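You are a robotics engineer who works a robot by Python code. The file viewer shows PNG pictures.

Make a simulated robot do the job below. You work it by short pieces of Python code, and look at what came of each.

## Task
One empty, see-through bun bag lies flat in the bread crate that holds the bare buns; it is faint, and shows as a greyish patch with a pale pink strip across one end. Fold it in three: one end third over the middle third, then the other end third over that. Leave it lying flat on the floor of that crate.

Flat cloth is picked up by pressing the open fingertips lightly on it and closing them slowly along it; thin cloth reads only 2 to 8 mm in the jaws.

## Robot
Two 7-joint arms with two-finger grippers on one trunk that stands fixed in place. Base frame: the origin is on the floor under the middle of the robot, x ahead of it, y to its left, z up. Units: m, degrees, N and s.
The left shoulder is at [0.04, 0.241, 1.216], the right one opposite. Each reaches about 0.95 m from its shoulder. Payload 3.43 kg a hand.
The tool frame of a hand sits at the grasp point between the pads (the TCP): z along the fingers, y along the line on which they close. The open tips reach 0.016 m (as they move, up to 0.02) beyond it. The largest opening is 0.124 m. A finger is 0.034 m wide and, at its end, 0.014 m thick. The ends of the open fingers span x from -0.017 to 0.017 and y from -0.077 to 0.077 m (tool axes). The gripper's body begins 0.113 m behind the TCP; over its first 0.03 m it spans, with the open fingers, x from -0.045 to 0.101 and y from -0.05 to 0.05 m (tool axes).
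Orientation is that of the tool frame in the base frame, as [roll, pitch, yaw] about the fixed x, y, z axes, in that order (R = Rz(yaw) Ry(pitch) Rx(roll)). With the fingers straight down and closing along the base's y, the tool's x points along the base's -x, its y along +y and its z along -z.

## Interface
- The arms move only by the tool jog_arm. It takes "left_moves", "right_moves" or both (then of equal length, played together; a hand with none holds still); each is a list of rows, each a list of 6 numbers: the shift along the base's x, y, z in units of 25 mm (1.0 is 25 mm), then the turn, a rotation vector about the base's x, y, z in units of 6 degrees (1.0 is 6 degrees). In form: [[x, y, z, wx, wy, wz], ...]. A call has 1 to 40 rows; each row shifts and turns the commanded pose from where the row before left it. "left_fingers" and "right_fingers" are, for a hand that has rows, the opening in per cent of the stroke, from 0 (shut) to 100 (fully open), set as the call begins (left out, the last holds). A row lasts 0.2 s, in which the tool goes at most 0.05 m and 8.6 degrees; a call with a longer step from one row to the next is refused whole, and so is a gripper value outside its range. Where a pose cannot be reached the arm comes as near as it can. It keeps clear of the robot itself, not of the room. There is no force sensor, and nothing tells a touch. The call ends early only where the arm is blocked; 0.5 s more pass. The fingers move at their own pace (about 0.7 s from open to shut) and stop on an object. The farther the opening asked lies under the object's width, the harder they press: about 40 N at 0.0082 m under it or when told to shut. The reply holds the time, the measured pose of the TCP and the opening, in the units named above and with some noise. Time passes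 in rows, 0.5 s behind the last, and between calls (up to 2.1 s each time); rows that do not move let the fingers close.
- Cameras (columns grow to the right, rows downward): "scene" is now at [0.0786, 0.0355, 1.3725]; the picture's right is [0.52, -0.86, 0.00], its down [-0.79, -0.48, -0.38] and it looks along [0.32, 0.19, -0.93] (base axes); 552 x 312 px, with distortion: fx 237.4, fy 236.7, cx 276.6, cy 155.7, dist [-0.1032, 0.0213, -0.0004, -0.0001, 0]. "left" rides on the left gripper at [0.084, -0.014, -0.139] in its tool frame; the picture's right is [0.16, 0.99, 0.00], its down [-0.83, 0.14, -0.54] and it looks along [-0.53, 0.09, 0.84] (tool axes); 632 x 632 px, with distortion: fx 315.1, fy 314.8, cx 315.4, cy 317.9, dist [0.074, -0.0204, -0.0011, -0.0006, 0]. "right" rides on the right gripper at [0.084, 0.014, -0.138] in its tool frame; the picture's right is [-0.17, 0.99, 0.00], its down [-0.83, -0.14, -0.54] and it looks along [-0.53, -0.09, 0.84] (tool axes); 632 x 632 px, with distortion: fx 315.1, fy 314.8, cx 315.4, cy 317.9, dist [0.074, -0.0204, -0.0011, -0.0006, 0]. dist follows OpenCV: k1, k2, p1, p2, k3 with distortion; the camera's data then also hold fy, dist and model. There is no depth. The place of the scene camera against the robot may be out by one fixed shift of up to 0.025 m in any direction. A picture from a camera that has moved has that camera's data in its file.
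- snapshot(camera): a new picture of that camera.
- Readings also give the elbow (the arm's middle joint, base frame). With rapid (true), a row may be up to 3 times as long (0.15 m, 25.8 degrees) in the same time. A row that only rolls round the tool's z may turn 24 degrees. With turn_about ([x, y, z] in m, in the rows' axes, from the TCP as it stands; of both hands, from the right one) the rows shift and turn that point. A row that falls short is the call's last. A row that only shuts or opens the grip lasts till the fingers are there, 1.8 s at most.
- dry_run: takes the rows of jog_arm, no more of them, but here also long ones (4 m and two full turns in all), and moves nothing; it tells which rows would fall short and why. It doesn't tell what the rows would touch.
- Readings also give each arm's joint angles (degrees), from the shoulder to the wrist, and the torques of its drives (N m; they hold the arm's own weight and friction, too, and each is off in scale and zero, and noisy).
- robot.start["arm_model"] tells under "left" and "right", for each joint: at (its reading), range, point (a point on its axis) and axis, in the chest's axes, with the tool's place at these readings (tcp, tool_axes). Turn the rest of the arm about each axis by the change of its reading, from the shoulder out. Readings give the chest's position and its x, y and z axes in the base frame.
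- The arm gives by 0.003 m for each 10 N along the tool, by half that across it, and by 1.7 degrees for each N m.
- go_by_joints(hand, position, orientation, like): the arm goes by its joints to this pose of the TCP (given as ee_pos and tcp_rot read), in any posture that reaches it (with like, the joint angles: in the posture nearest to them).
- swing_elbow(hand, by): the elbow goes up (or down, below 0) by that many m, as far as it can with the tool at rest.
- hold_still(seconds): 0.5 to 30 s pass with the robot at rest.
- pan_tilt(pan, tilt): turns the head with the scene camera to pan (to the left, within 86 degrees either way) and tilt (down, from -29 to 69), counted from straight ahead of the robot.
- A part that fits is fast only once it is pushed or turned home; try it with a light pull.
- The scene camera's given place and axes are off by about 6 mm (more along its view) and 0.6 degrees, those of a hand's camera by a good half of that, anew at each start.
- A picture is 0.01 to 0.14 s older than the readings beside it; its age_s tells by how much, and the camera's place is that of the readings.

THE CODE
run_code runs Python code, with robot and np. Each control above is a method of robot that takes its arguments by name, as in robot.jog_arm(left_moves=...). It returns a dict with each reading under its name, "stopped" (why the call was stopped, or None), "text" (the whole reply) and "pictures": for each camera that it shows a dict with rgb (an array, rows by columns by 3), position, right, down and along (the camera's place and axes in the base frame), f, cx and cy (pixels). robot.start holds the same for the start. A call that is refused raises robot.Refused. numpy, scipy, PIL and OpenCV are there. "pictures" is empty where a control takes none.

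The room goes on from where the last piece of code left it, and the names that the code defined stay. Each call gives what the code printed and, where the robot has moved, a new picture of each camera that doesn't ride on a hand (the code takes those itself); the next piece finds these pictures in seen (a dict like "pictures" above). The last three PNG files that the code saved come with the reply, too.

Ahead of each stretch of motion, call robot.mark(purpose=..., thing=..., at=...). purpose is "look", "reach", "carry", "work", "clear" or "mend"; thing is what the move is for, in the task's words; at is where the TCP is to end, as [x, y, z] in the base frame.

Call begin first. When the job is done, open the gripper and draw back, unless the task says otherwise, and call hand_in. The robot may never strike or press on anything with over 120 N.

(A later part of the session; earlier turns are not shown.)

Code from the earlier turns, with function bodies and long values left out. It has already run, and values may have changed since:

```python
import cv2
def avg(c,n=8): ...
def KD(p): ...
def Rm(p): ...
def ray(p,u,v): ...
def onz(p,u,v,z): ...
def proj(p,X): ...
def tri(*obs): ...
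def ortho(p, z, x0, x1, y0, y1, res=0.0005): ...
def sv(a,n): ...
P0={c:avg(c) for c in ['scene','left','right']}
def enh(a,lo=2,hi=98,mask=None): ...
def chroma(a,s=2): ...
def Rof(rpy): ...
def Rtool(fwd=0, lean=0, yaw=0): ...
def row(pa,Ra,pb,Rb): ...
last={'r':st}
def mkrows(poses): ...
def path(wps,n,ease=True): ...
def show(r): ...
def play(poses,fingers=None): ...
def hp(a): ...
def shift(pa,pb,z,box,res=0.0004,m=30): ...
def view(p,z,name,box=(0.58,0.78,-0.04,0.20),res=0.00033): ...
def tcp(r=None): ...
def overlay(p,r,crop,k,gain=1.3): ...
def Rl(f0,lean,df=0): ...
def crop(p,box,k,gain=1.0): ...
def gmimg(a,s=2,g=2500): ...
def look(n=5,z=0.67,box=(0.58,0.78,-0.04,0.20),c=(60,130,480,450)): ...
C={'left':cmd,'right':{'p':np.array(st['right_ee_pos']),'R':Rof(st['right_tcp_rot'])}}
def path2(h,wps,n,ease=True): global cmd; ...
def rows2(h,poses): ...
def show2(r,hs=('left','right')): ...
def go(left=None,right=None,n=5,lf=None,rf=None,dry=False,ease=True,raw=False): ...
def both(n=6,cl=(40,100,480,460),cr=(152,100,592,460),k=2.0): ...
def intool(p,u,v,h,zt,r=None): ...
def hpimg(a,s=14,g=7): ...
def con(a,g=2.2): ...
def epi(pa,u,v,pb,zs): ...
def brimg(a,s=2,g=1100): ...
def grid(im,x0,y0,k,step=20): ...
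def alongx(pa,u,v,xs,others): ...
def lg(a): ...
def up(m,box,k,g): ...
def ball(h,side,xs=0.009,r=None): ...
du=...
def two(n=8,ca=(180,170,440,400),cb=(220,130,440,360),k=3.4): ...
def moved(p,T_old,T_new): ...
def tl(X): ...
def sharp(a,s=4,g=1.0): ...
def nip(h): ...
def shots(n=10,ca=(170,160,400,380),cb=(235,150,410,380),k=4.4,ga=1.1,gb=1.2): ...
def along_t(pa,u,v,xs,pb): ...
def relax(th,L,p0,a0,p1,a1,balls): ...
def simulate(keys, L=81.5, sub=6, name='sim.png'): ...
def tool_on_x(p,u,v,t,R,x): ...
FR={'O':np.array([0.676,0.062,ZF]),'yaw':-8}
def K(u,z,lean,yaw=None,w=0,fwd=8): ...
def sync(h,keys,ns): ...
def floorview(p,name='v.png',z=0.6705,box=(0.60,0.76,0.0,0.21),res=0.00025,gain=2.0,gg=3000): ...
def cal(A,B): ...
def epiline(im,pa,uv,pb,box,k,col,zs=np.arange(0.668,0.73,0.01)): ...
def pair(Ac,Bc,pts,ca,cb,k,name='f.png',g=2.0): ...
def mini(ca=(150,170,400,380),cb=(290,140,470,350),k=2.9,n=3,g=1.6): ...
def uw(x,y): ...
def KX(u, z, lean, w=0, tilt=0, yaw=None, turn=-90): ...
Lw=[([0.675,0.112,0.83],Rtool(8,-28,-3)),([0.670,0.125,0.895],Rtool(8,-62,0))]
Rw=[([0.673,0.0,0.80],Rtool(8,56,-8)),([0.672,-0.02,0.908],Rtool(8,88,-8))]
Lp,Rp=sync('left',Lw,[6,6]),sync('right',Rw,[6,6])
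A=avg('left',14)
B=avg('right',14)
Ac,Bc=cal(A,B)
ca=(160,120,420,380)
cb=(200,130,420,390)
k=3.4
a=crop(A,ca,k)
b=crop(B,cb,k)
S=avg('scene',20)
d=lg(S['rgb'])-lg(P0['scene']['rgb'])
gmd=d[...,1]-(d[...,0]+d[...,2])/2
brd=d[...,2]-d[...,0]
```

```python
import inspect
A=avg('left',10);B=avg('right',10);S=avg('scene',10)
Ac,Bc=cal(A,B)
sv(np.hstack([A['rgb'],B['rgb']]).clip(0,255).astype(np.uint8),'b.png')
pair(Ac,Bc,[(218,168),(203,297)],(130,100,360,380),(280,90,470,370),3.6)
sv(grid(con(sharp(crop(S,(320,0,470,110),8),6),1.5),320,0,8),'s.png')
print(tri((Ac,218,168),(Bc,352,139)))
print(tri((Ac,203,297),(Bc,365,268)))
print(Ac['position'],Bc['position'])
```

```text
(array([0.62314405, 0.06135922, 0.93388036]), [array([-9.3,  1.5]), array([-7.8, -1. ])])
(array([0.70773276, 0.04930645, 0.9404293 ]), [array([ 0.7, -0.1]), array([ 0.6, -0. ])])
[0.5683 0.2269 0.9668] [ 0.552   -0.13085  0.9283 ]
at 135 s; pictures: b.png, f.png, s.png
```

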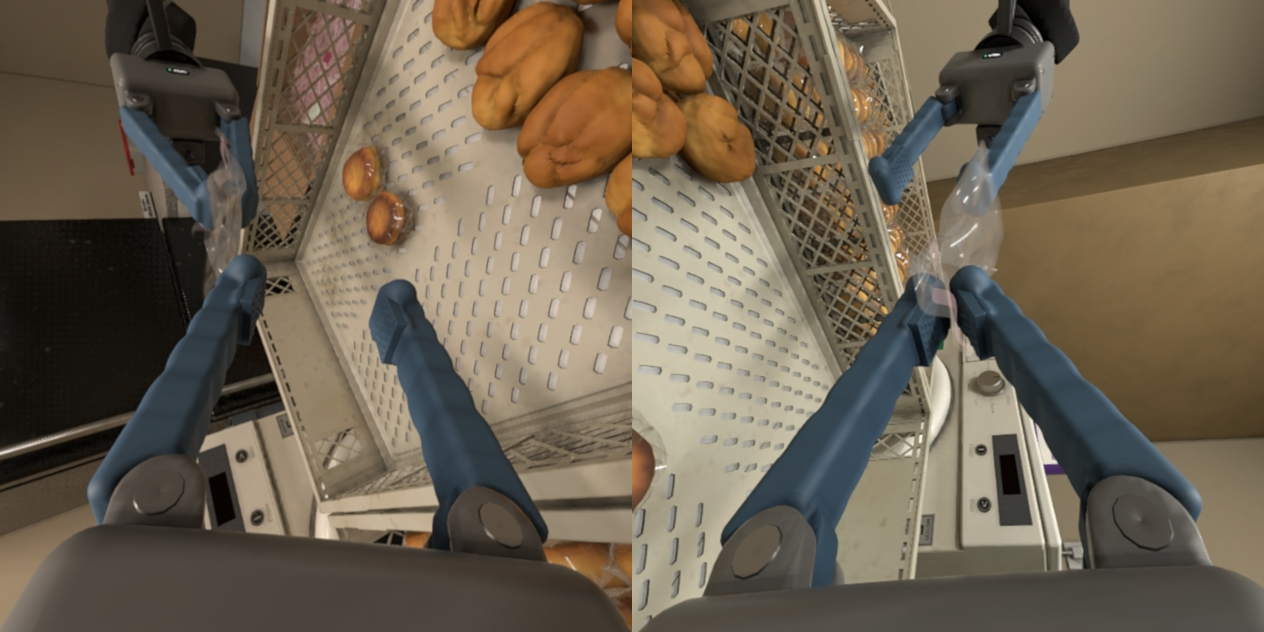

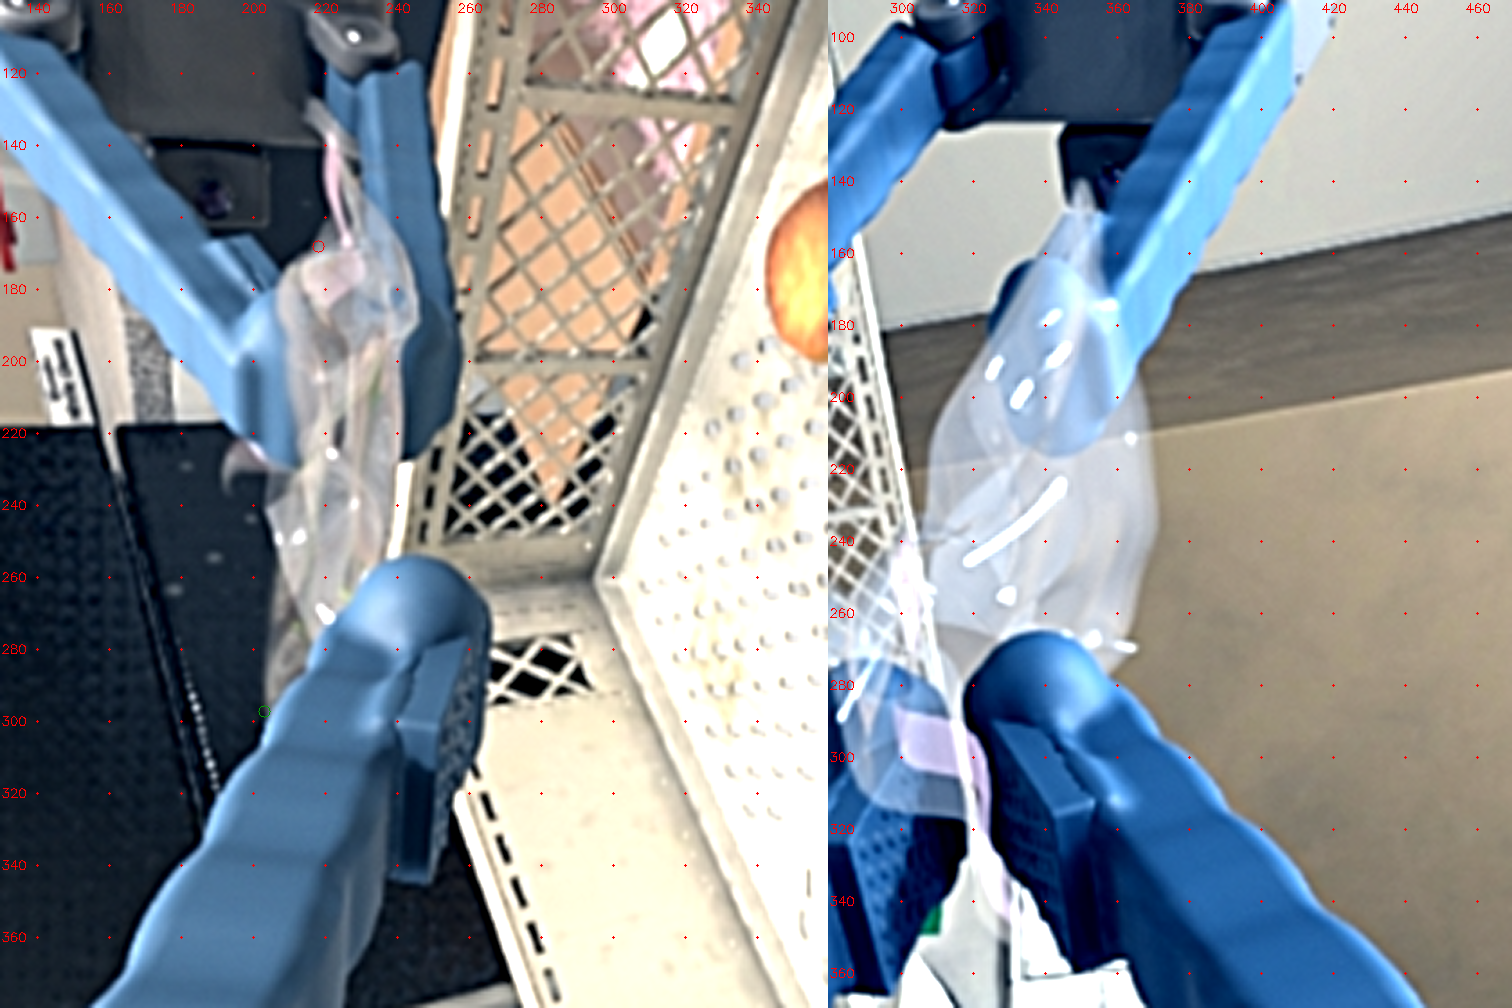

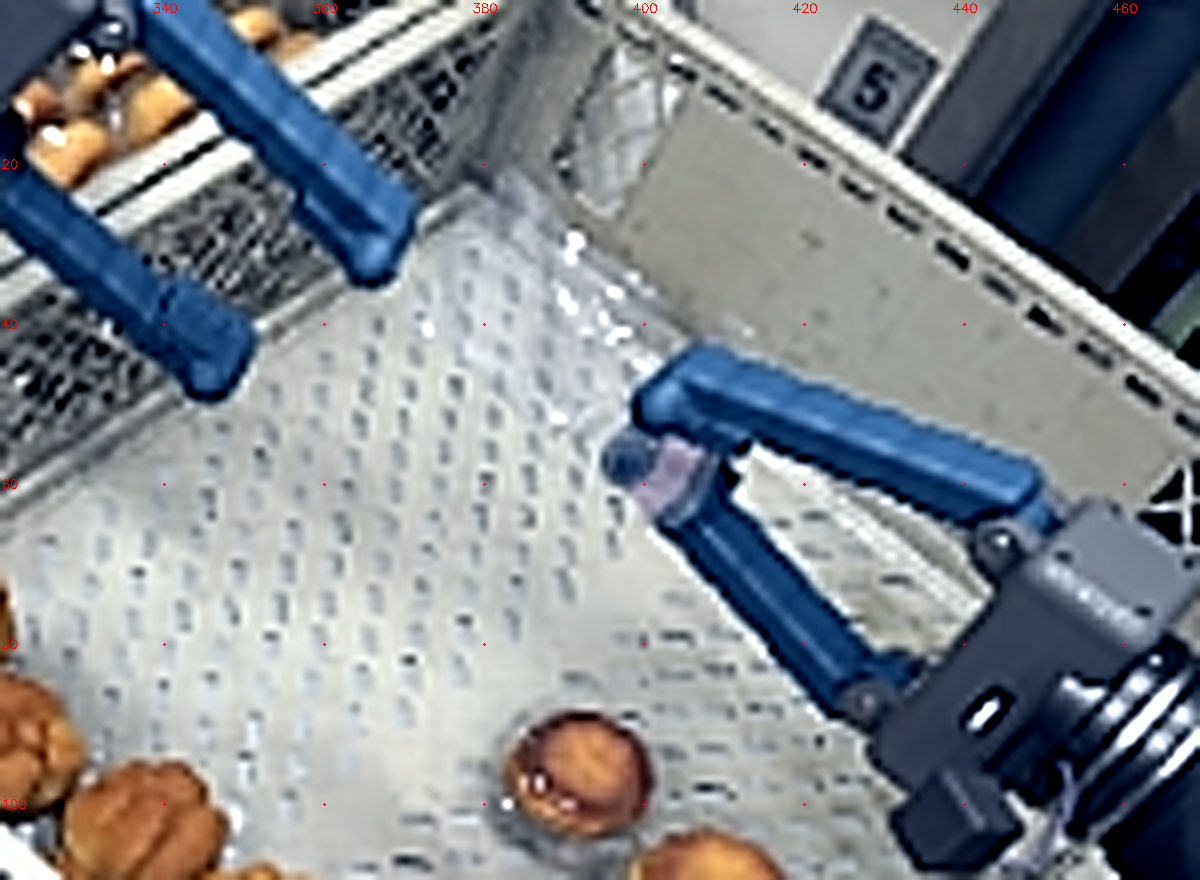

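```python
print(du)
Sc=dict(S);Sc['cx']=S['cx']+du[0];Sc['cy']=S['cy']+du[1]
for h in ('left','right'):
    for s in (-1,1):
        for xs in (0.009,-0.009):
            X=ball(h,s,xs);print(h,s,xs,np.round(X,4),np.round(proj(Sc,X),1),np.round(proj(Ac,X),1),np.round(proj(Bc,X),1))
X,e=tri((Sc,371,39),(Bc,352,139));print(X,e,proj(Ac,X))
X,e=tri((Sc,383,21),(Bc,365,268));print(X,e,proj(Ac,X))
for uv in [(246,186),(203,240),(222,168),(207,180),(240,195),(220,200)]:
    print(uv,tri((Ac,*uv),(Bc,352,139)))
```

```text
[-3.53669418 -3.67593158]
left -1 0.009 [0.6609 0.0967 0.9256] [365.5  32.1] [248.  275.3] [334.8 178.1]
left -1 -0.009 [0.6788 0.0989 0.9269] [367.2  27.7] [246.6 305.7] [339.1 199.5]
left 1 0.009 [0.6612 0.1344 0.855 ] [345.9  46.4] [401.2 298.5] [247.3 170.9]
left 1 -0.009 [0.679  0.1366 0.8562] [347.6  42.2] [391.4 326.4] [256.  190.3]
right -1 0.009 [ 0.6643 -0.0112  0.898 ] [398.7  55.4] [240.3 194.8] [293.2 290.9]
right -1 -0.009 [ 0.6816 -0.0162  0.898 ] [402.2  52.3] [238.7 214.1] [299.8 319.3]
right 1 0.009 [ 0.6645 -0.0105  0.9185] [402.   49.7] [212.2 195.5] [331.9 285.2]
right 1 -0.009 [ 0.6818 -0.0155  0.9185] [405.6  46.6] [212.3 215.5] [336.4 314.2]
[0.6287219  0.07331758 0.93851725] [array([ 0.1, -0.1]), array([-0.4, -0.3])] [205.26869762 191.56868622]
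[0.72030391 0.06805201 0.93836204] [array([ 1.3, -1. ]), array([-3.7, -2.9])] [214.67740839 328.37256494]
(246, 186) (array([0.62688959, 0.07740402, 0.93010576]), [array([-19.8,   5.2]), array([-15.3,  -3.7])])
(203, 240) (array([0.6388303 , 0.09844178, 0.94282967]), [array([ 7. , -0.8]), array([ 4.3, -0.1])])
(222, 168) (array([0.62307627, 0.06210568, 0.93306608]), [array([-11.1,   2. ]), array([-9.4, -1.4])])
(207, 180) (array([0.62616054, 0.06671554, 0.93724005]), [array([-2.6,  0.3]), array([-2. , -0.2])])
(240, 195) (array([0.62905734, 0.08051255, 0.93200602]), [array([-16.1,   3.7]), array([-12. ,  -2.4])])
(220, 200) (array([0.63050258, 0.07945538, 0.93632027]), [array([-6.2,  1. ]), array([-4.6, -0.5])])
at 135 s; pictures: none, as the robot has not moved
```

```python
S=avg('scene',40);Sc=dict(S);Sc['cx']=S['cx']+du[0];Sc['cy']=S['cy']+du[1]
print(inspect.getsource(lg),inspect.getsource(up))
im=crop(S,(355,5,425,75),13)
d=S['rgb']-P0['scene']['rgb'].astype(np.float32)
dd=dict(S);dd['rgb']=np.clip(128+3*(d-np.median(d[10:60,340:360],axis=(0,1))),0,255)
sv(np.hstack([grid(con(sharp(im,8),1.8),355,5,13),grid(crop(dd,(355,5,425,75),13),355,5,13)]),'s.png')
for uv,z in [((371,39),0.9385),((383,21),0.939),((388,52),0.912),((403,38),0.912)]:
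    X=onz(Sc,*uv,z);print(uv,np.round(X,4),np.round(proj(Ac,X)),np.round(proj(Bc,X)))
```

```text
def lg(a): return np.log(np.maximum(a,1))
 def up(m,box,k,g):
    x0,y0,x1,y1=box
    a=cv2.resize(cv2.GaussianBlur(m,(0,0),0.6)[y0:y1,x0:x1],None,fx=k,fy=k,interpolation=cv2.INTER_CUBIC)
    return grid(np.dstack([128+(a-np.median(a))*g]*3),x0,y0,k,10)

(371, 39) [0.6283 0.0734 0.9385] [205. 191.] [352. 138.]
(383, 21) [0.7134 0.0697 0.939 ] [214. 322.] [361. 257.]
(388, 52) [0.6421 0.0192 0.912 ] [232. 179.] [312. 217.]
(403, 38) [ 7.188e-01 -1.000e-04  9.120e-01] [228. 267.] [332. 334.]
at 138 s; pictures: s.png
```

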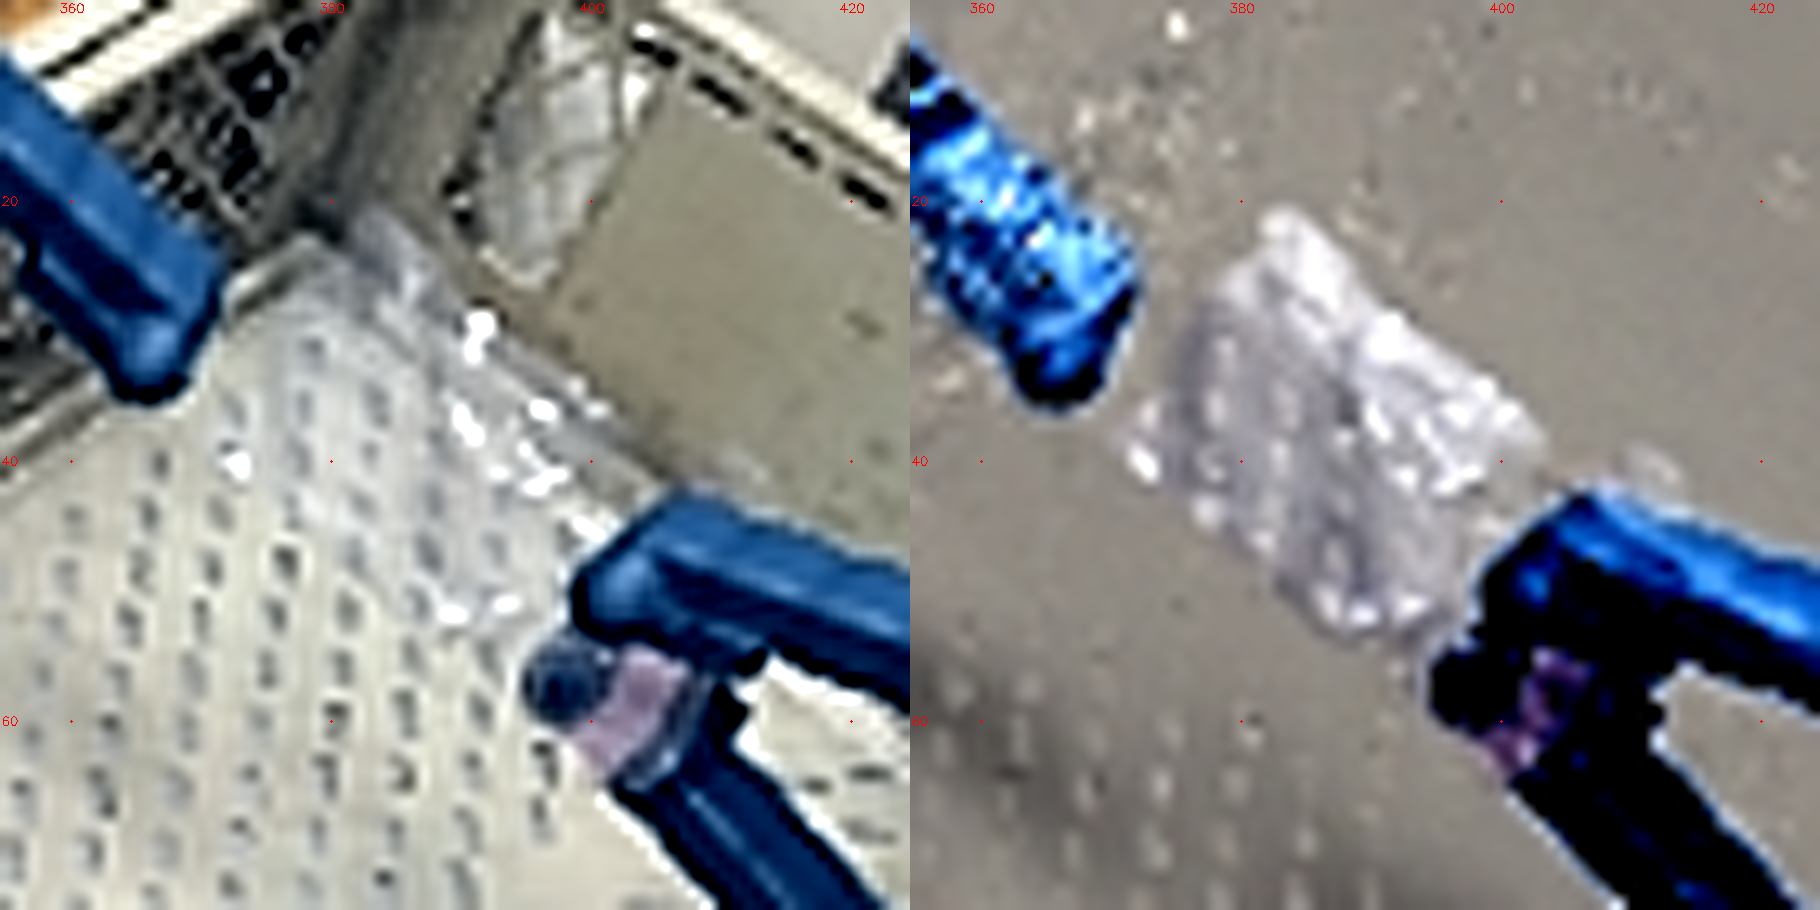

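```python
import os,glob,time
print([(f,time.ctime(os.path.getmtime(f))[11:19]) for f in sorted(glob.glob('*.png'),key=os.path.getmtime)],os.getcwd(),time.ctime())
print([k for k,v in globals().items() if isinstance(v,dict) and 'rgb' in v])
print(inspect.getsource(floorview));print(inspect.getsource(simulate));print(FR)
```

```text
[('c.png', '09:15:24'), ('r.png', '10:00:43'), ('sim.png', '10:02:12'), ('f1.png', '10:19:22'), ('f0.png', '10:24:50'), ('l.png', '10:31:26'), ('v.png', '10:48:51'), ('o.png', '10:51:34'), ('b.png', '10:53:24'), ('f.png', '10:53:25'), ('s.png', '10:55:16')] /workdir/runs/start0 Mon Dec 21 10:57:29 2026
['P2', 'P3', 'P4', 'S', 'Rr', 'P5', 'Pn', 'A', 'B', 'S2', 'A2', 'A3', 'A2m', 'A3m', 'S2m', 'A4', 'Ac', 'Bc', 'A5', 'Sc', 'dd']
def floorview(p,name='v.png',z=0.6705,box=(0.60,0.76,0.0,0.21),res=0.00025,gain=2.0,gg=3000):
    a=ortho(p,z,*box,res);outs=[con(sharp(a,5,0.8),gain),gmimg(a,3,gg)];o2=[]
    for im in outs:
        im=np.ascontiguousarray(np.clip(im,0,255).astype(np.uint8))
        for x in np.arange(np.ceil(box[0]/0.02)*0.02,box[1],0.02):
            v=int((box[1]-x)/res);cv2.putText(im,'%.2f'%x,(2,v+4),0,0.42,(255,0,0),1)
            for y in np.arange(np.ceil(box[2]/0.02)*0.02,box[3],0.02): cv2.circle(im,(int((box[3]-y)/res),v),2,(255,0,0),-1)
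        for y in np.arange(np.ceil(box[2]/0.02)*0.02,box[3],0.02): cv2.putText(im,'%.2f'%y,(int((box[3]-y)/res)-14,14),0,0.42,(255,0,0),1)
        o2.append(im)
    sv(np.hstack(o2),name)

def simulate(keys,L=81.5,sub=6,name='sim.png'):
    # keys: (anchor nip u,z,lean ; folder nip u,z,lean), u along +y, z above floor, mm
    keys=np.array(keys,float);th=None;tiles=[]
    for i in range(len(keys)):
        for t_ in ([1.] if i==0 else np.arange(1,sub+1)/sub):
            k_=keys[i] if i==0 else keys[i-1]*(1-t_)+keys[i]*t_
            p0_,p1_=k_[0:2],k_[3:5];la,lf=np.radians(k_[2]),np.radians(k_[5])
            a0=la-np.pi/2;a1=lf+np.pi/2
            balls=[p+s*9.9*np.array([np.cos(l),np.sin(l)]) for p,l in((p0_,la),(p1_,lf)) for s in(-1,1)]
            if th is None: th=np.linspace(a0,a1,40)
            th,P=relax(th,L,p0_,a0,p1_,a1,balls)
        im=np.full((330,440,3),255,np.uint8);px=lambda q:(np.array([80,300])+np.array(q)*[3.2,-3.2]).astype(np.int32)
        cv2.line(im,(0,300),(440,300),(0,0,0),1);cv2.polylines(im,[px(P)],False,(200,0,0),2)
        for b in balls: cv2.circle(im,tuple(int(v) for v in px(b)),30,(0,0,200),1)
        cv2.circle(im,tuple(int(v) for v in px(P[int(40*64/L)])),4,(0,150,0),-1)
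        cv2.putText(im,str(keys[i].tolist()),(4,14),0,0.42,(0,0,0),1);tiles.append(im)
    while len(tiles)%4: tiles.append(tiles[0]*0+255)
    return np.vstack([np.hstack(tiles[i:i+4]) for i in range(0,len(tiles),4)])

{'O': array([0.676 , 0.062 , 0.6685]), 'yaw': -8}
at 138 s; pictures: none, as the robot has not moved
```

View /workdir/runs/start0/v.png

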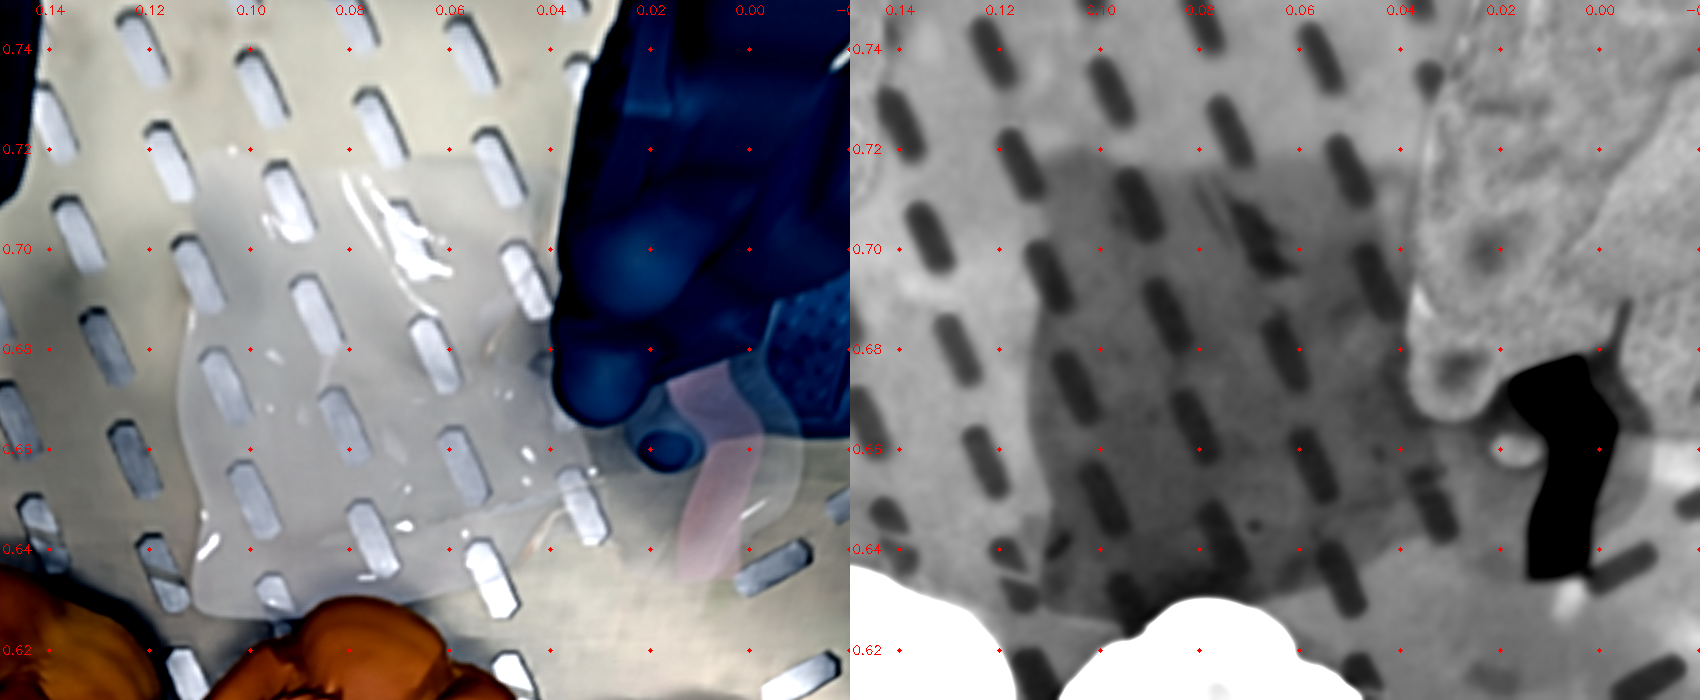

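View /workdir/runs/start0/o.png

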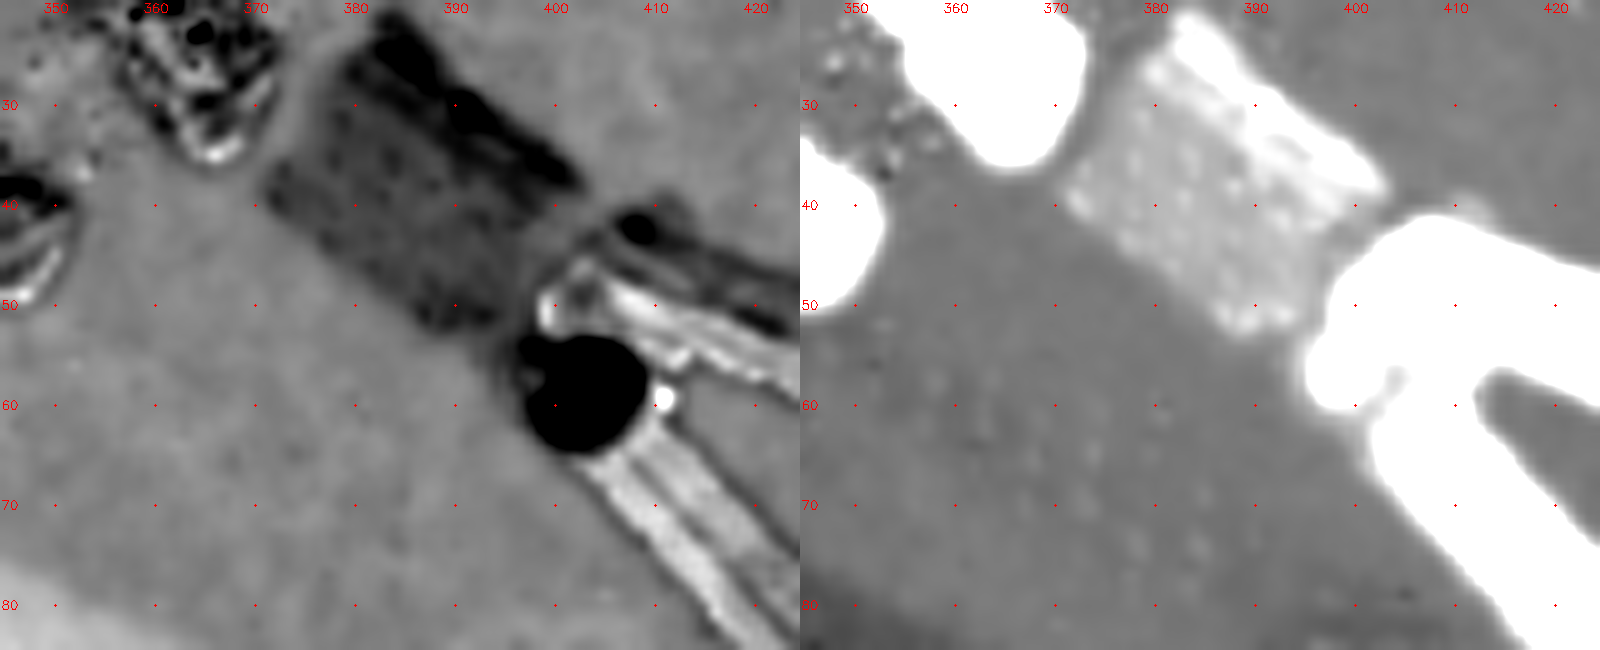

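```python
Rl=Rtool(8,-62,0)
tgt=np.array([0.672,0.057,0.935])-Rl.apply([0,0,0.009])
robot.mark(purpose='reach',thing='plain end of the bun bag',at=tgt.round(3).tolist())
go(left=[(np.array([0.670,0.113,0.935]),Rl),(tgt,Rl)],n=8)
A,B=shots(10,ca=(170,130,420,380),cb=(250,100,420,350),k=4.0)
S=avg('scene',20);Sc=dict(S);Sc['cx']=S['cx']+du[0];Sc['cy']=S['cy']+du[1]
d=S['rgb']-P0['scene']['rgb'].astype(np.float32)
dd=dict(S);dd['rgb']=np.clip(128+3*(d-np.median(d[50:70,340:360],axis=(0,1))),0,255)
sv(np.hstack([grid(con(sharp(crop(S,(355,5,425,75),12),8),1.8),355,5,12),grid(crop(dd,(355,5,425,75),12),355,5,12)]),'s.png')
```

```text
t 140.2 stopped None
  left [0.6709, 0.0639, 0.9418] err mm [ 0.2 -1.   2.6] rot err [ 0.1 -0.1 -0.1] open 0.0615 tau [25.97, 3.45, 8.18, 7.33] q [50.2, 24.0, -37.0, 66.4, 122.1, -83.2, 43.8] elb [0.319, 0.3739, 1.0132]
at 142 s; pictures: scene, f.png, s.png
```

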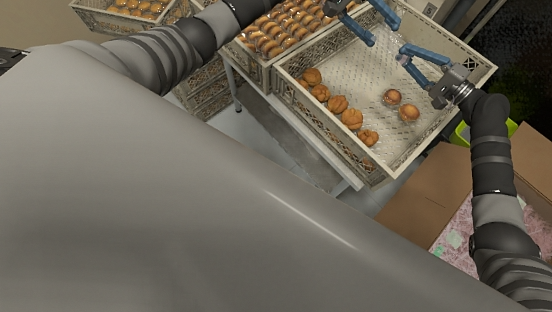

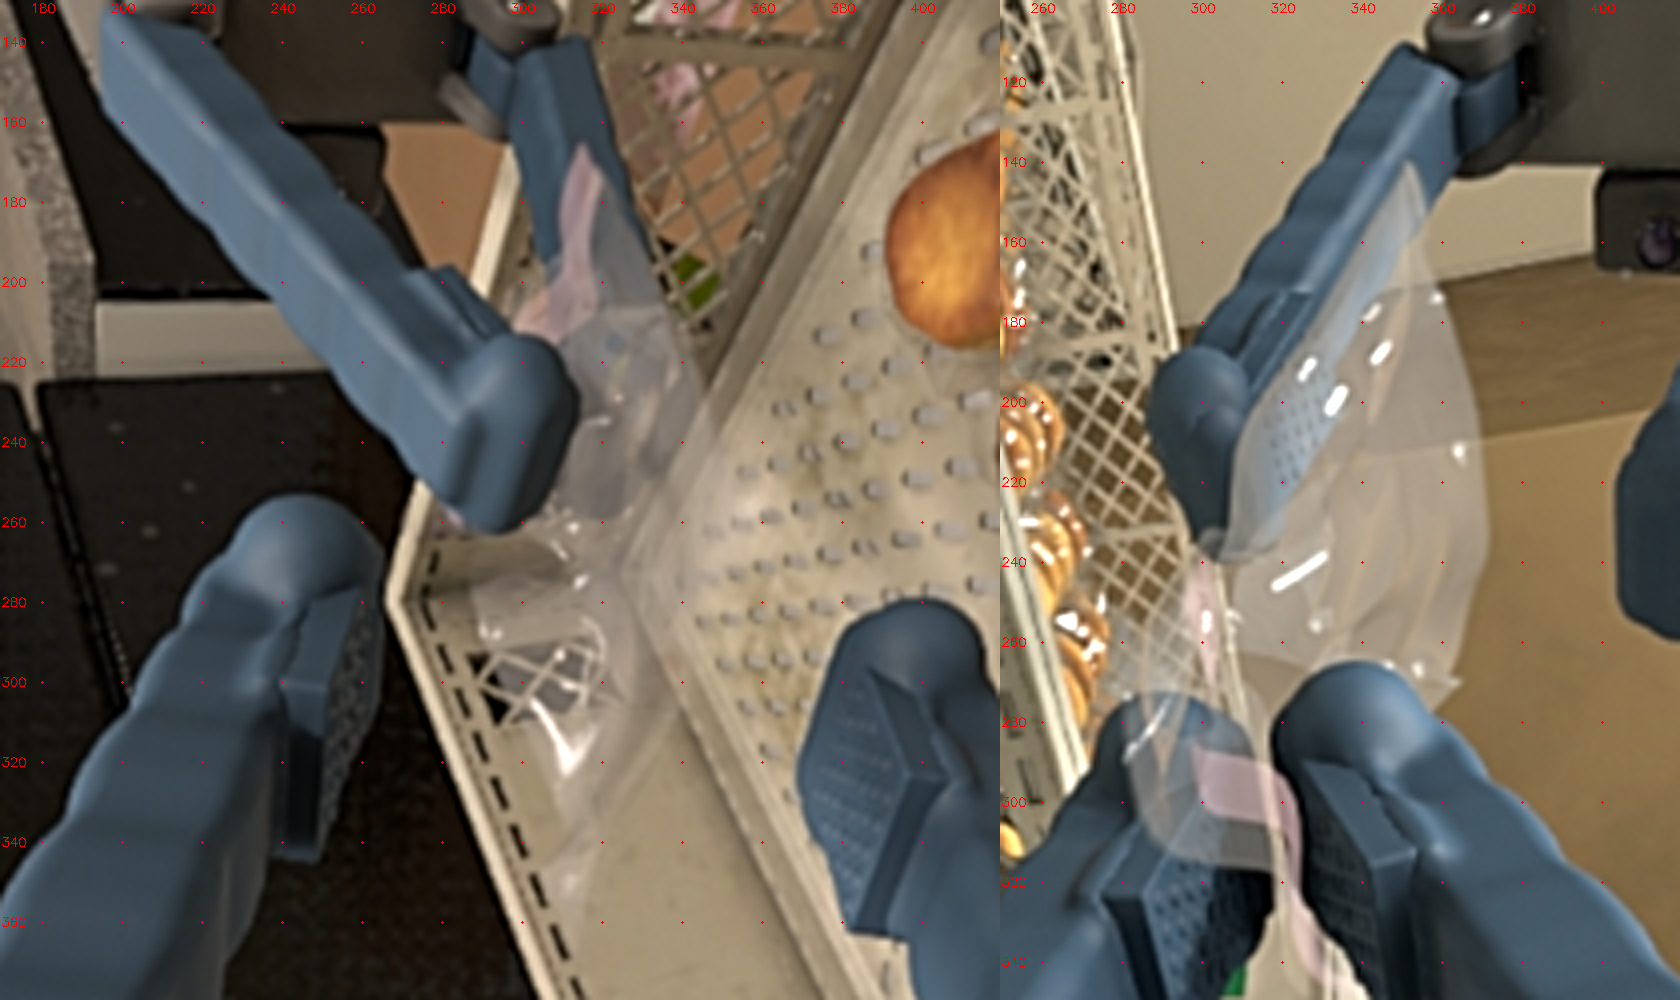

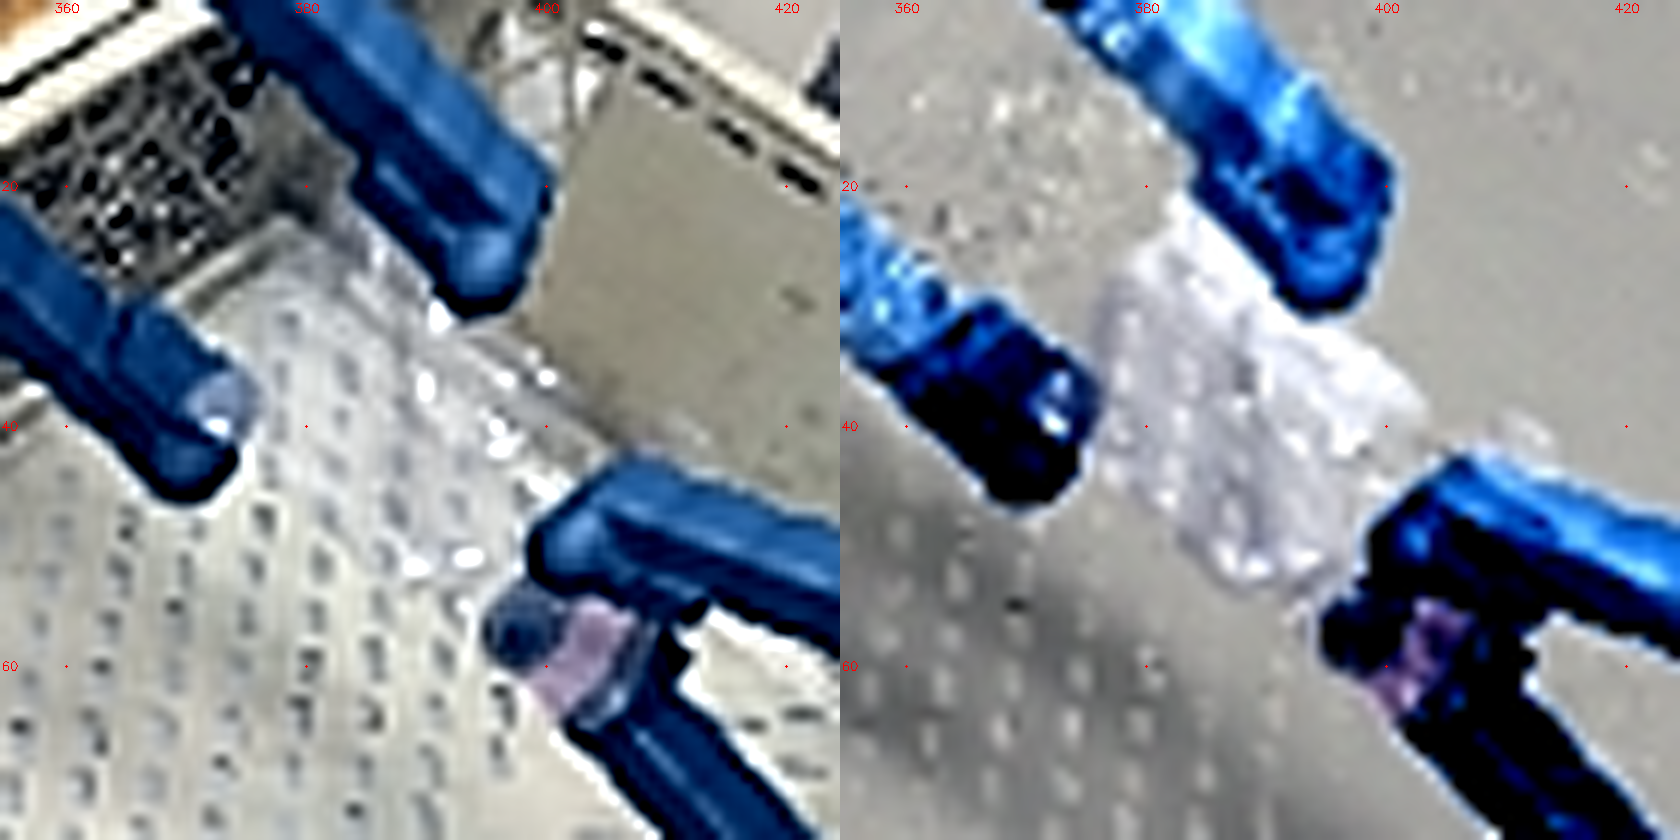

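```python
A=avg('left',24);Ac,Bc=cal(A,B)
box=(250,150,390,410);k=5
a=grid(con(sharp(crop(Ac,box,k),6,1.0),2.0),*box[:2],k);g=grid(gmimg(crop(Ac,box,k),3,3000),*box[:2],k)
Pts={'nc':[0.6287,0.0733,0.9385],'fc':[0.7134,0.0697,0.939],'mid':[0.672,0.0715,0.943],'nm':[0.644,0.019,0.910],'fm':[0.7188,0,0.912],'nip':nip('left')}
for n_,X in Pts.items():
    uv=proj(Ac,np.array(X));print(n_,uv.round(),proj(Bc,np.array(X)).round())
    for im in (a,g):
        c=tuple(int(v) for v in (uv-box[:2]+0.5)*k);cv2.circle(im,c,5,(0,160,0),1);cv2.putText(im,n_,(c[0]+6,c[1]),0,0.5,(0,160,0),1)
sv(np.hstack([a,g]),'f.png')
for h in ('left',):
    for s in (-1,1):
        for xs in (0.009,-0.009):
            X=ball(h,s,xs);print(h,s,xs,np.round(X,4),np.round(proj(Sc,X),1),np.round(proj(Ac,X),1),np.round(proj(Bc,X),1))
```

```text
nc [353. 246.] [352. 139.]
fc [316. 372.] [361. 257.]
mid [323. 324.] [363. 207.]
nm [340. 219.] [309. 221.]
fm [307. 300.] [332. 334.]
nip [324. 303.] [354. 220.]
left -1 0.009 [0.6631 0.0361 0.9723] [394.4  26.2] [243.6 276.3] [419.3 216.4]
left -1 -0.009 [0.681  0.0383 0.9736] [395.9  21.5] [242.5 306.6] [418.2 239.4]
left 1 0.009 [0.6634 0.0738 0.9017] [370.5  41.9] [396.5 299.3] [302.3 203.4]
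left 1 -0.009 [0.6812 0.076  0.9029] [372.1  37.4] [387. 327.] [308.9 223.9]
at 144 s; pictures: f.png
```

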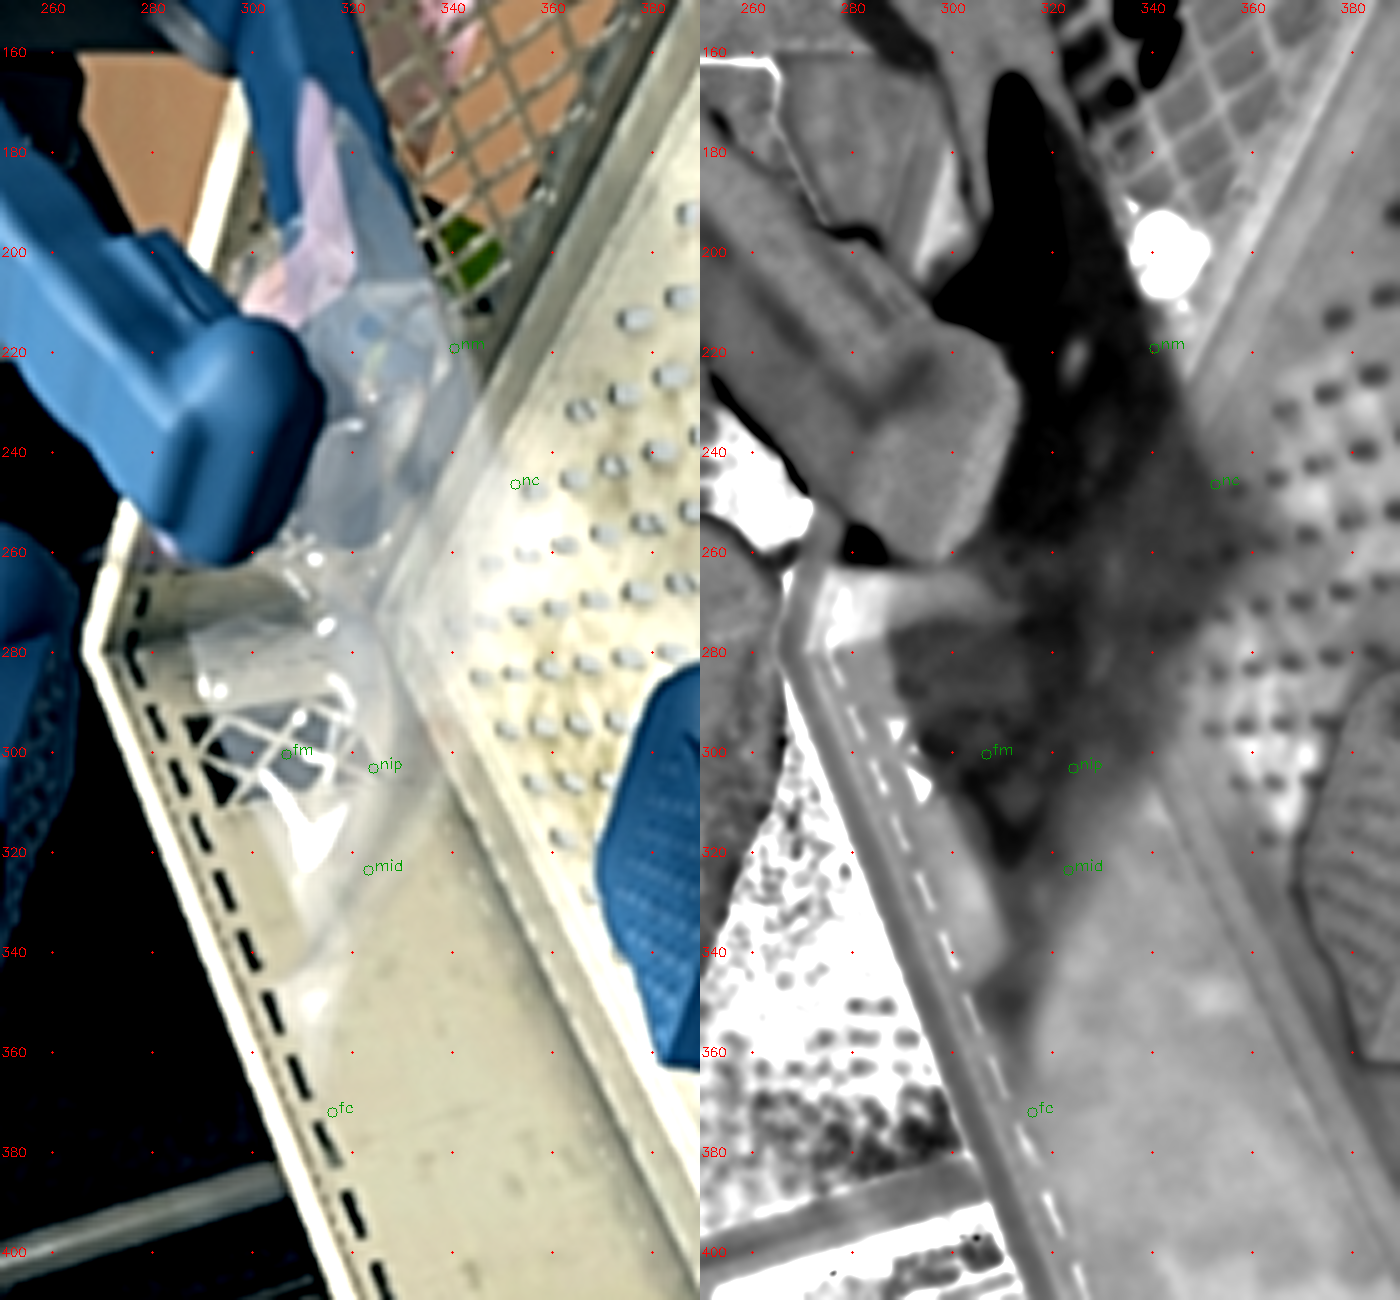

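```python
robot.mark(purpose='reach',thing='plain end of the bun bag',at=C['left']['p'].round(3).tolist())
go(n=1,lf=0)
A,B=shots(12,ca=(200,130,420,400),cb=(250,100,420,370),k=4.0)
Ac,Bc=cal(A,B)
S=avg('scene',20);Sc=dict(S);Sc['cx']=S['cx']+du[0];Sc['cy']=S['cy']+du[1]
def sview(S,box=(355,5,425,75),k=12,name='s.png'):
    d=S['rgb']-P0['scene']['rgb'].astype(np.float32)
    dd=dict(S);dd['rgb']=np.clip(128+3*(d-np.median(d[50:70,340:360],axis=(0,1))),0,255)
    sv(np.hstack([grid(con(sharp(crop(S,box,k),8),1.8),*box[:2],k),grid(crop(dd,box,k),*box[:2],k)]),name)
sview(S)
print(nip('left'),nip('right'),np.linalg.norm(nip('left')-nip('right')))
```

```text
t 145.7 stopped None
  left [0.6713, 0.0635, 0.9416] err mm [ 0.6 -1.4  2.4] rot err [ 0.1 -0.1 -0.1] open 0.0015 tau [25.39, 3.63, 8.21, 7.59] q [50.2, 23.9, -36.9, 66.3, 122.1, -83.1, 43.8] elb [0.319, 0.3739, 1.0132]
[0.672 0.057 0.935] [ 0.67447998 -0.01135402  0.90768896] 0.07364995139264272
at 147 s; pictures: scene, f.png, s.png
```

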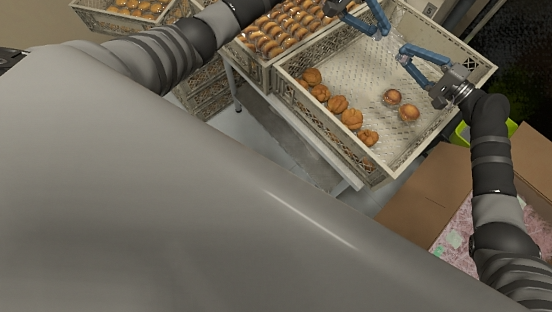

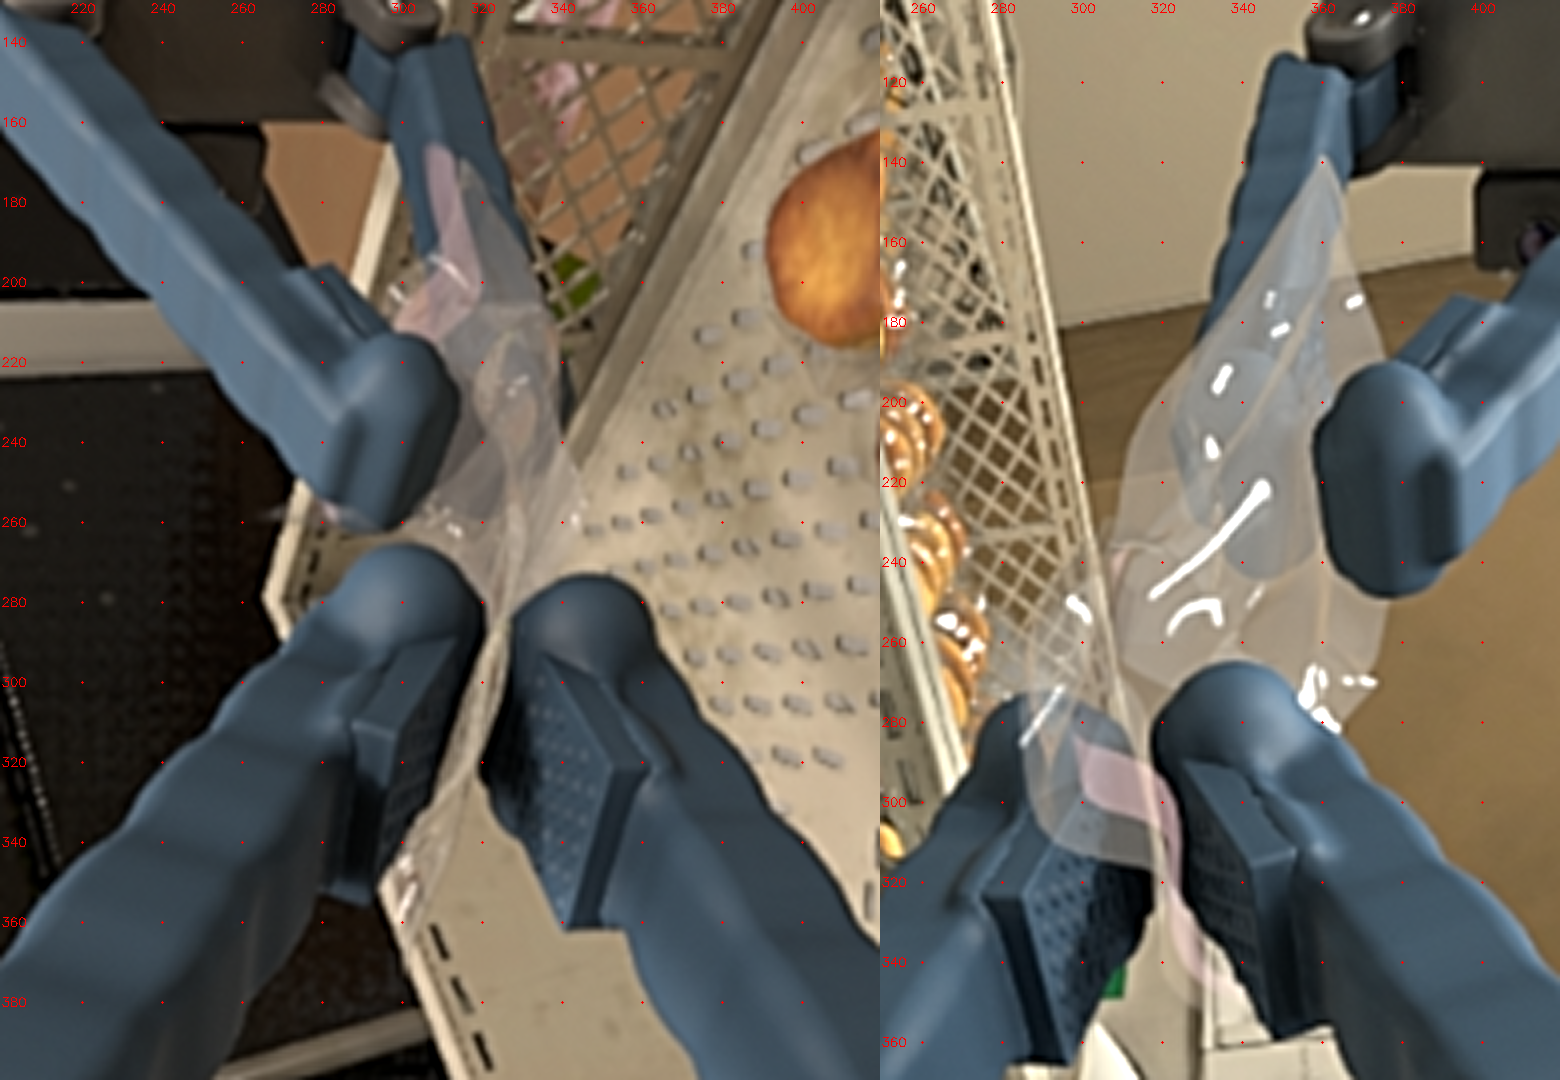

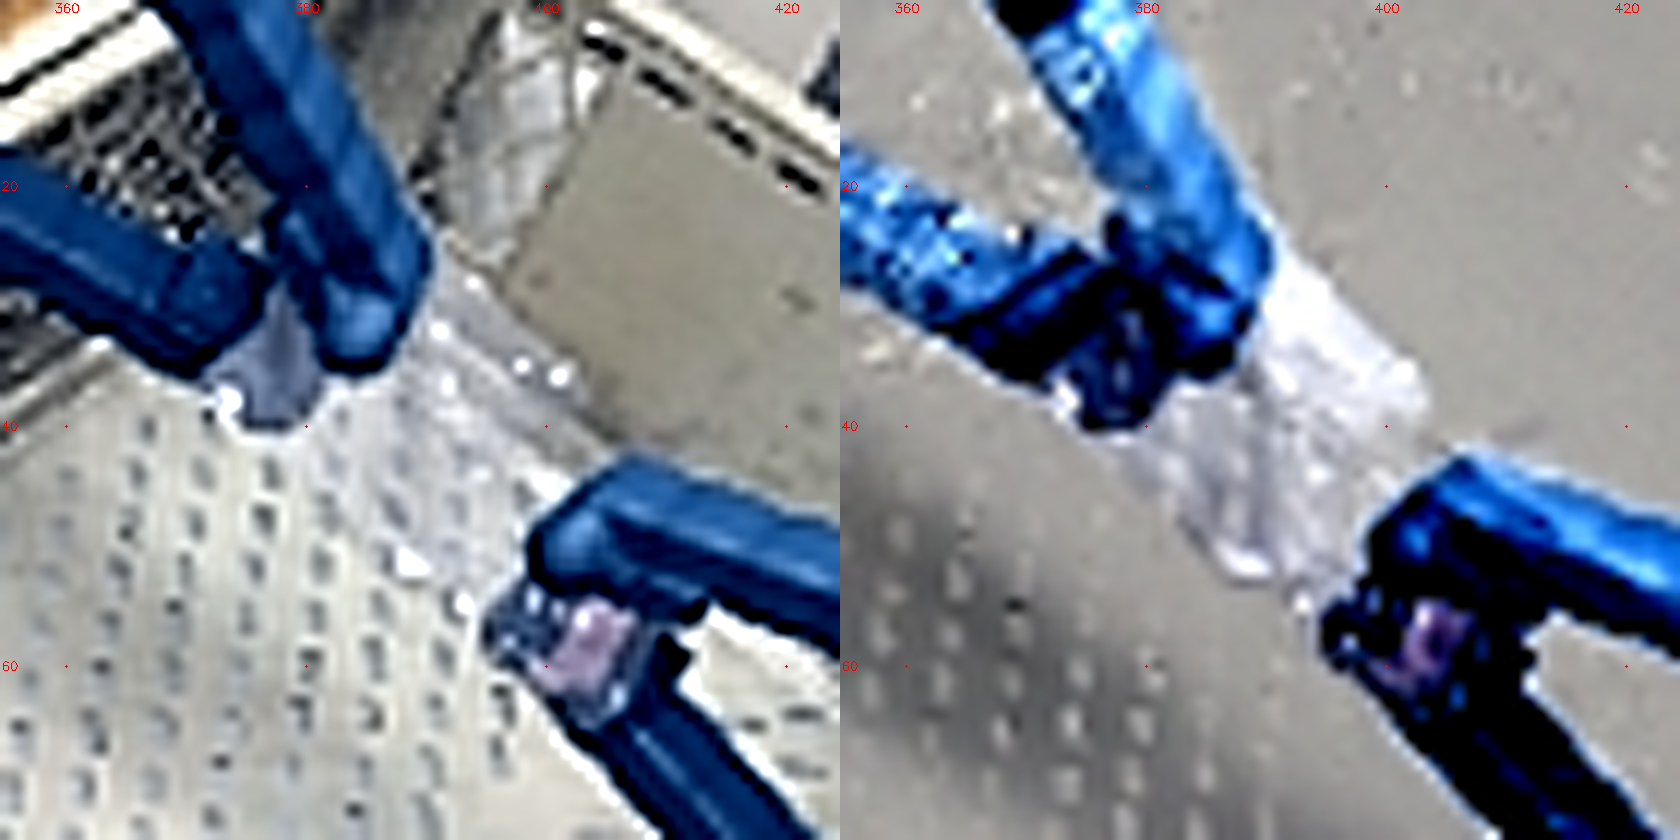

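```python
A=avg('left',16);B=avg('right',16);Ac,Bc=cal(A,B)
r=last['r'];tR=np.array(r['right_ee_pos']);RR=Rof(r['right_tcp_rot'])
tool=lambda X:(RR.inv().apply(X-tR)*1000-[0,0,9]).round(1)
for a_,b_ in [((309,167),(308,238)),((316,204),(299,290)),((300,212),(321,300))]:
    X,e=tri((Ac,*a_),(Bc,*b_));print(X.round(4),e,tool(X))
box=(260,200,380,380);k=7
b=grid(con(sharp(crop(Bc,box,k),6,1.0),1.8),*box[:2],k)
for d in (0,10,20,30):
    pts=np.array([proj(Bc,tR+RR.apply(np.array([x,0,9-d])/1000)) for x in np.arange(-45,46,9)])
    for x,uv in zip(np.arange(-45,46,9),pts):
        if x in(-36,-18,0,18,36):
            c=tuple(int(v) for v in (uv-box[:2]+0.5)*k);cv2.circle(b,c,3,(0,200,0),-1);cv2.putText(b,'%d,%d'%(x,d),(c[0]+5,c[1]+4),0,0.4,(0,120,0),1)
boxa=(250,140,370,320)
a=grid(con(sharp(crop(Ac,boxa,k),6,1.0),1.8),*boxa[:2],k)
sv(np.hstack([a,b]),'f.png')
```

```text
[ 0.6281 -0.02    0.9137] [array([ 1.1, -0.6]), array([1.7, 0.9])] [ 41.2   4.8 -19.1]
[ 0.653  -0.0231  0.9039] [array([-0.,  0.]), array([-0.1, -0. ])] [ 16.4  -5.  -14.8]
[ 0.6593 -0.0255  0.9138] [array([ 0.5, -0.2]), array([0.7, 0.3])] [  9.7   4.8 -15.8]
at 150 s; pictures: f.png
```

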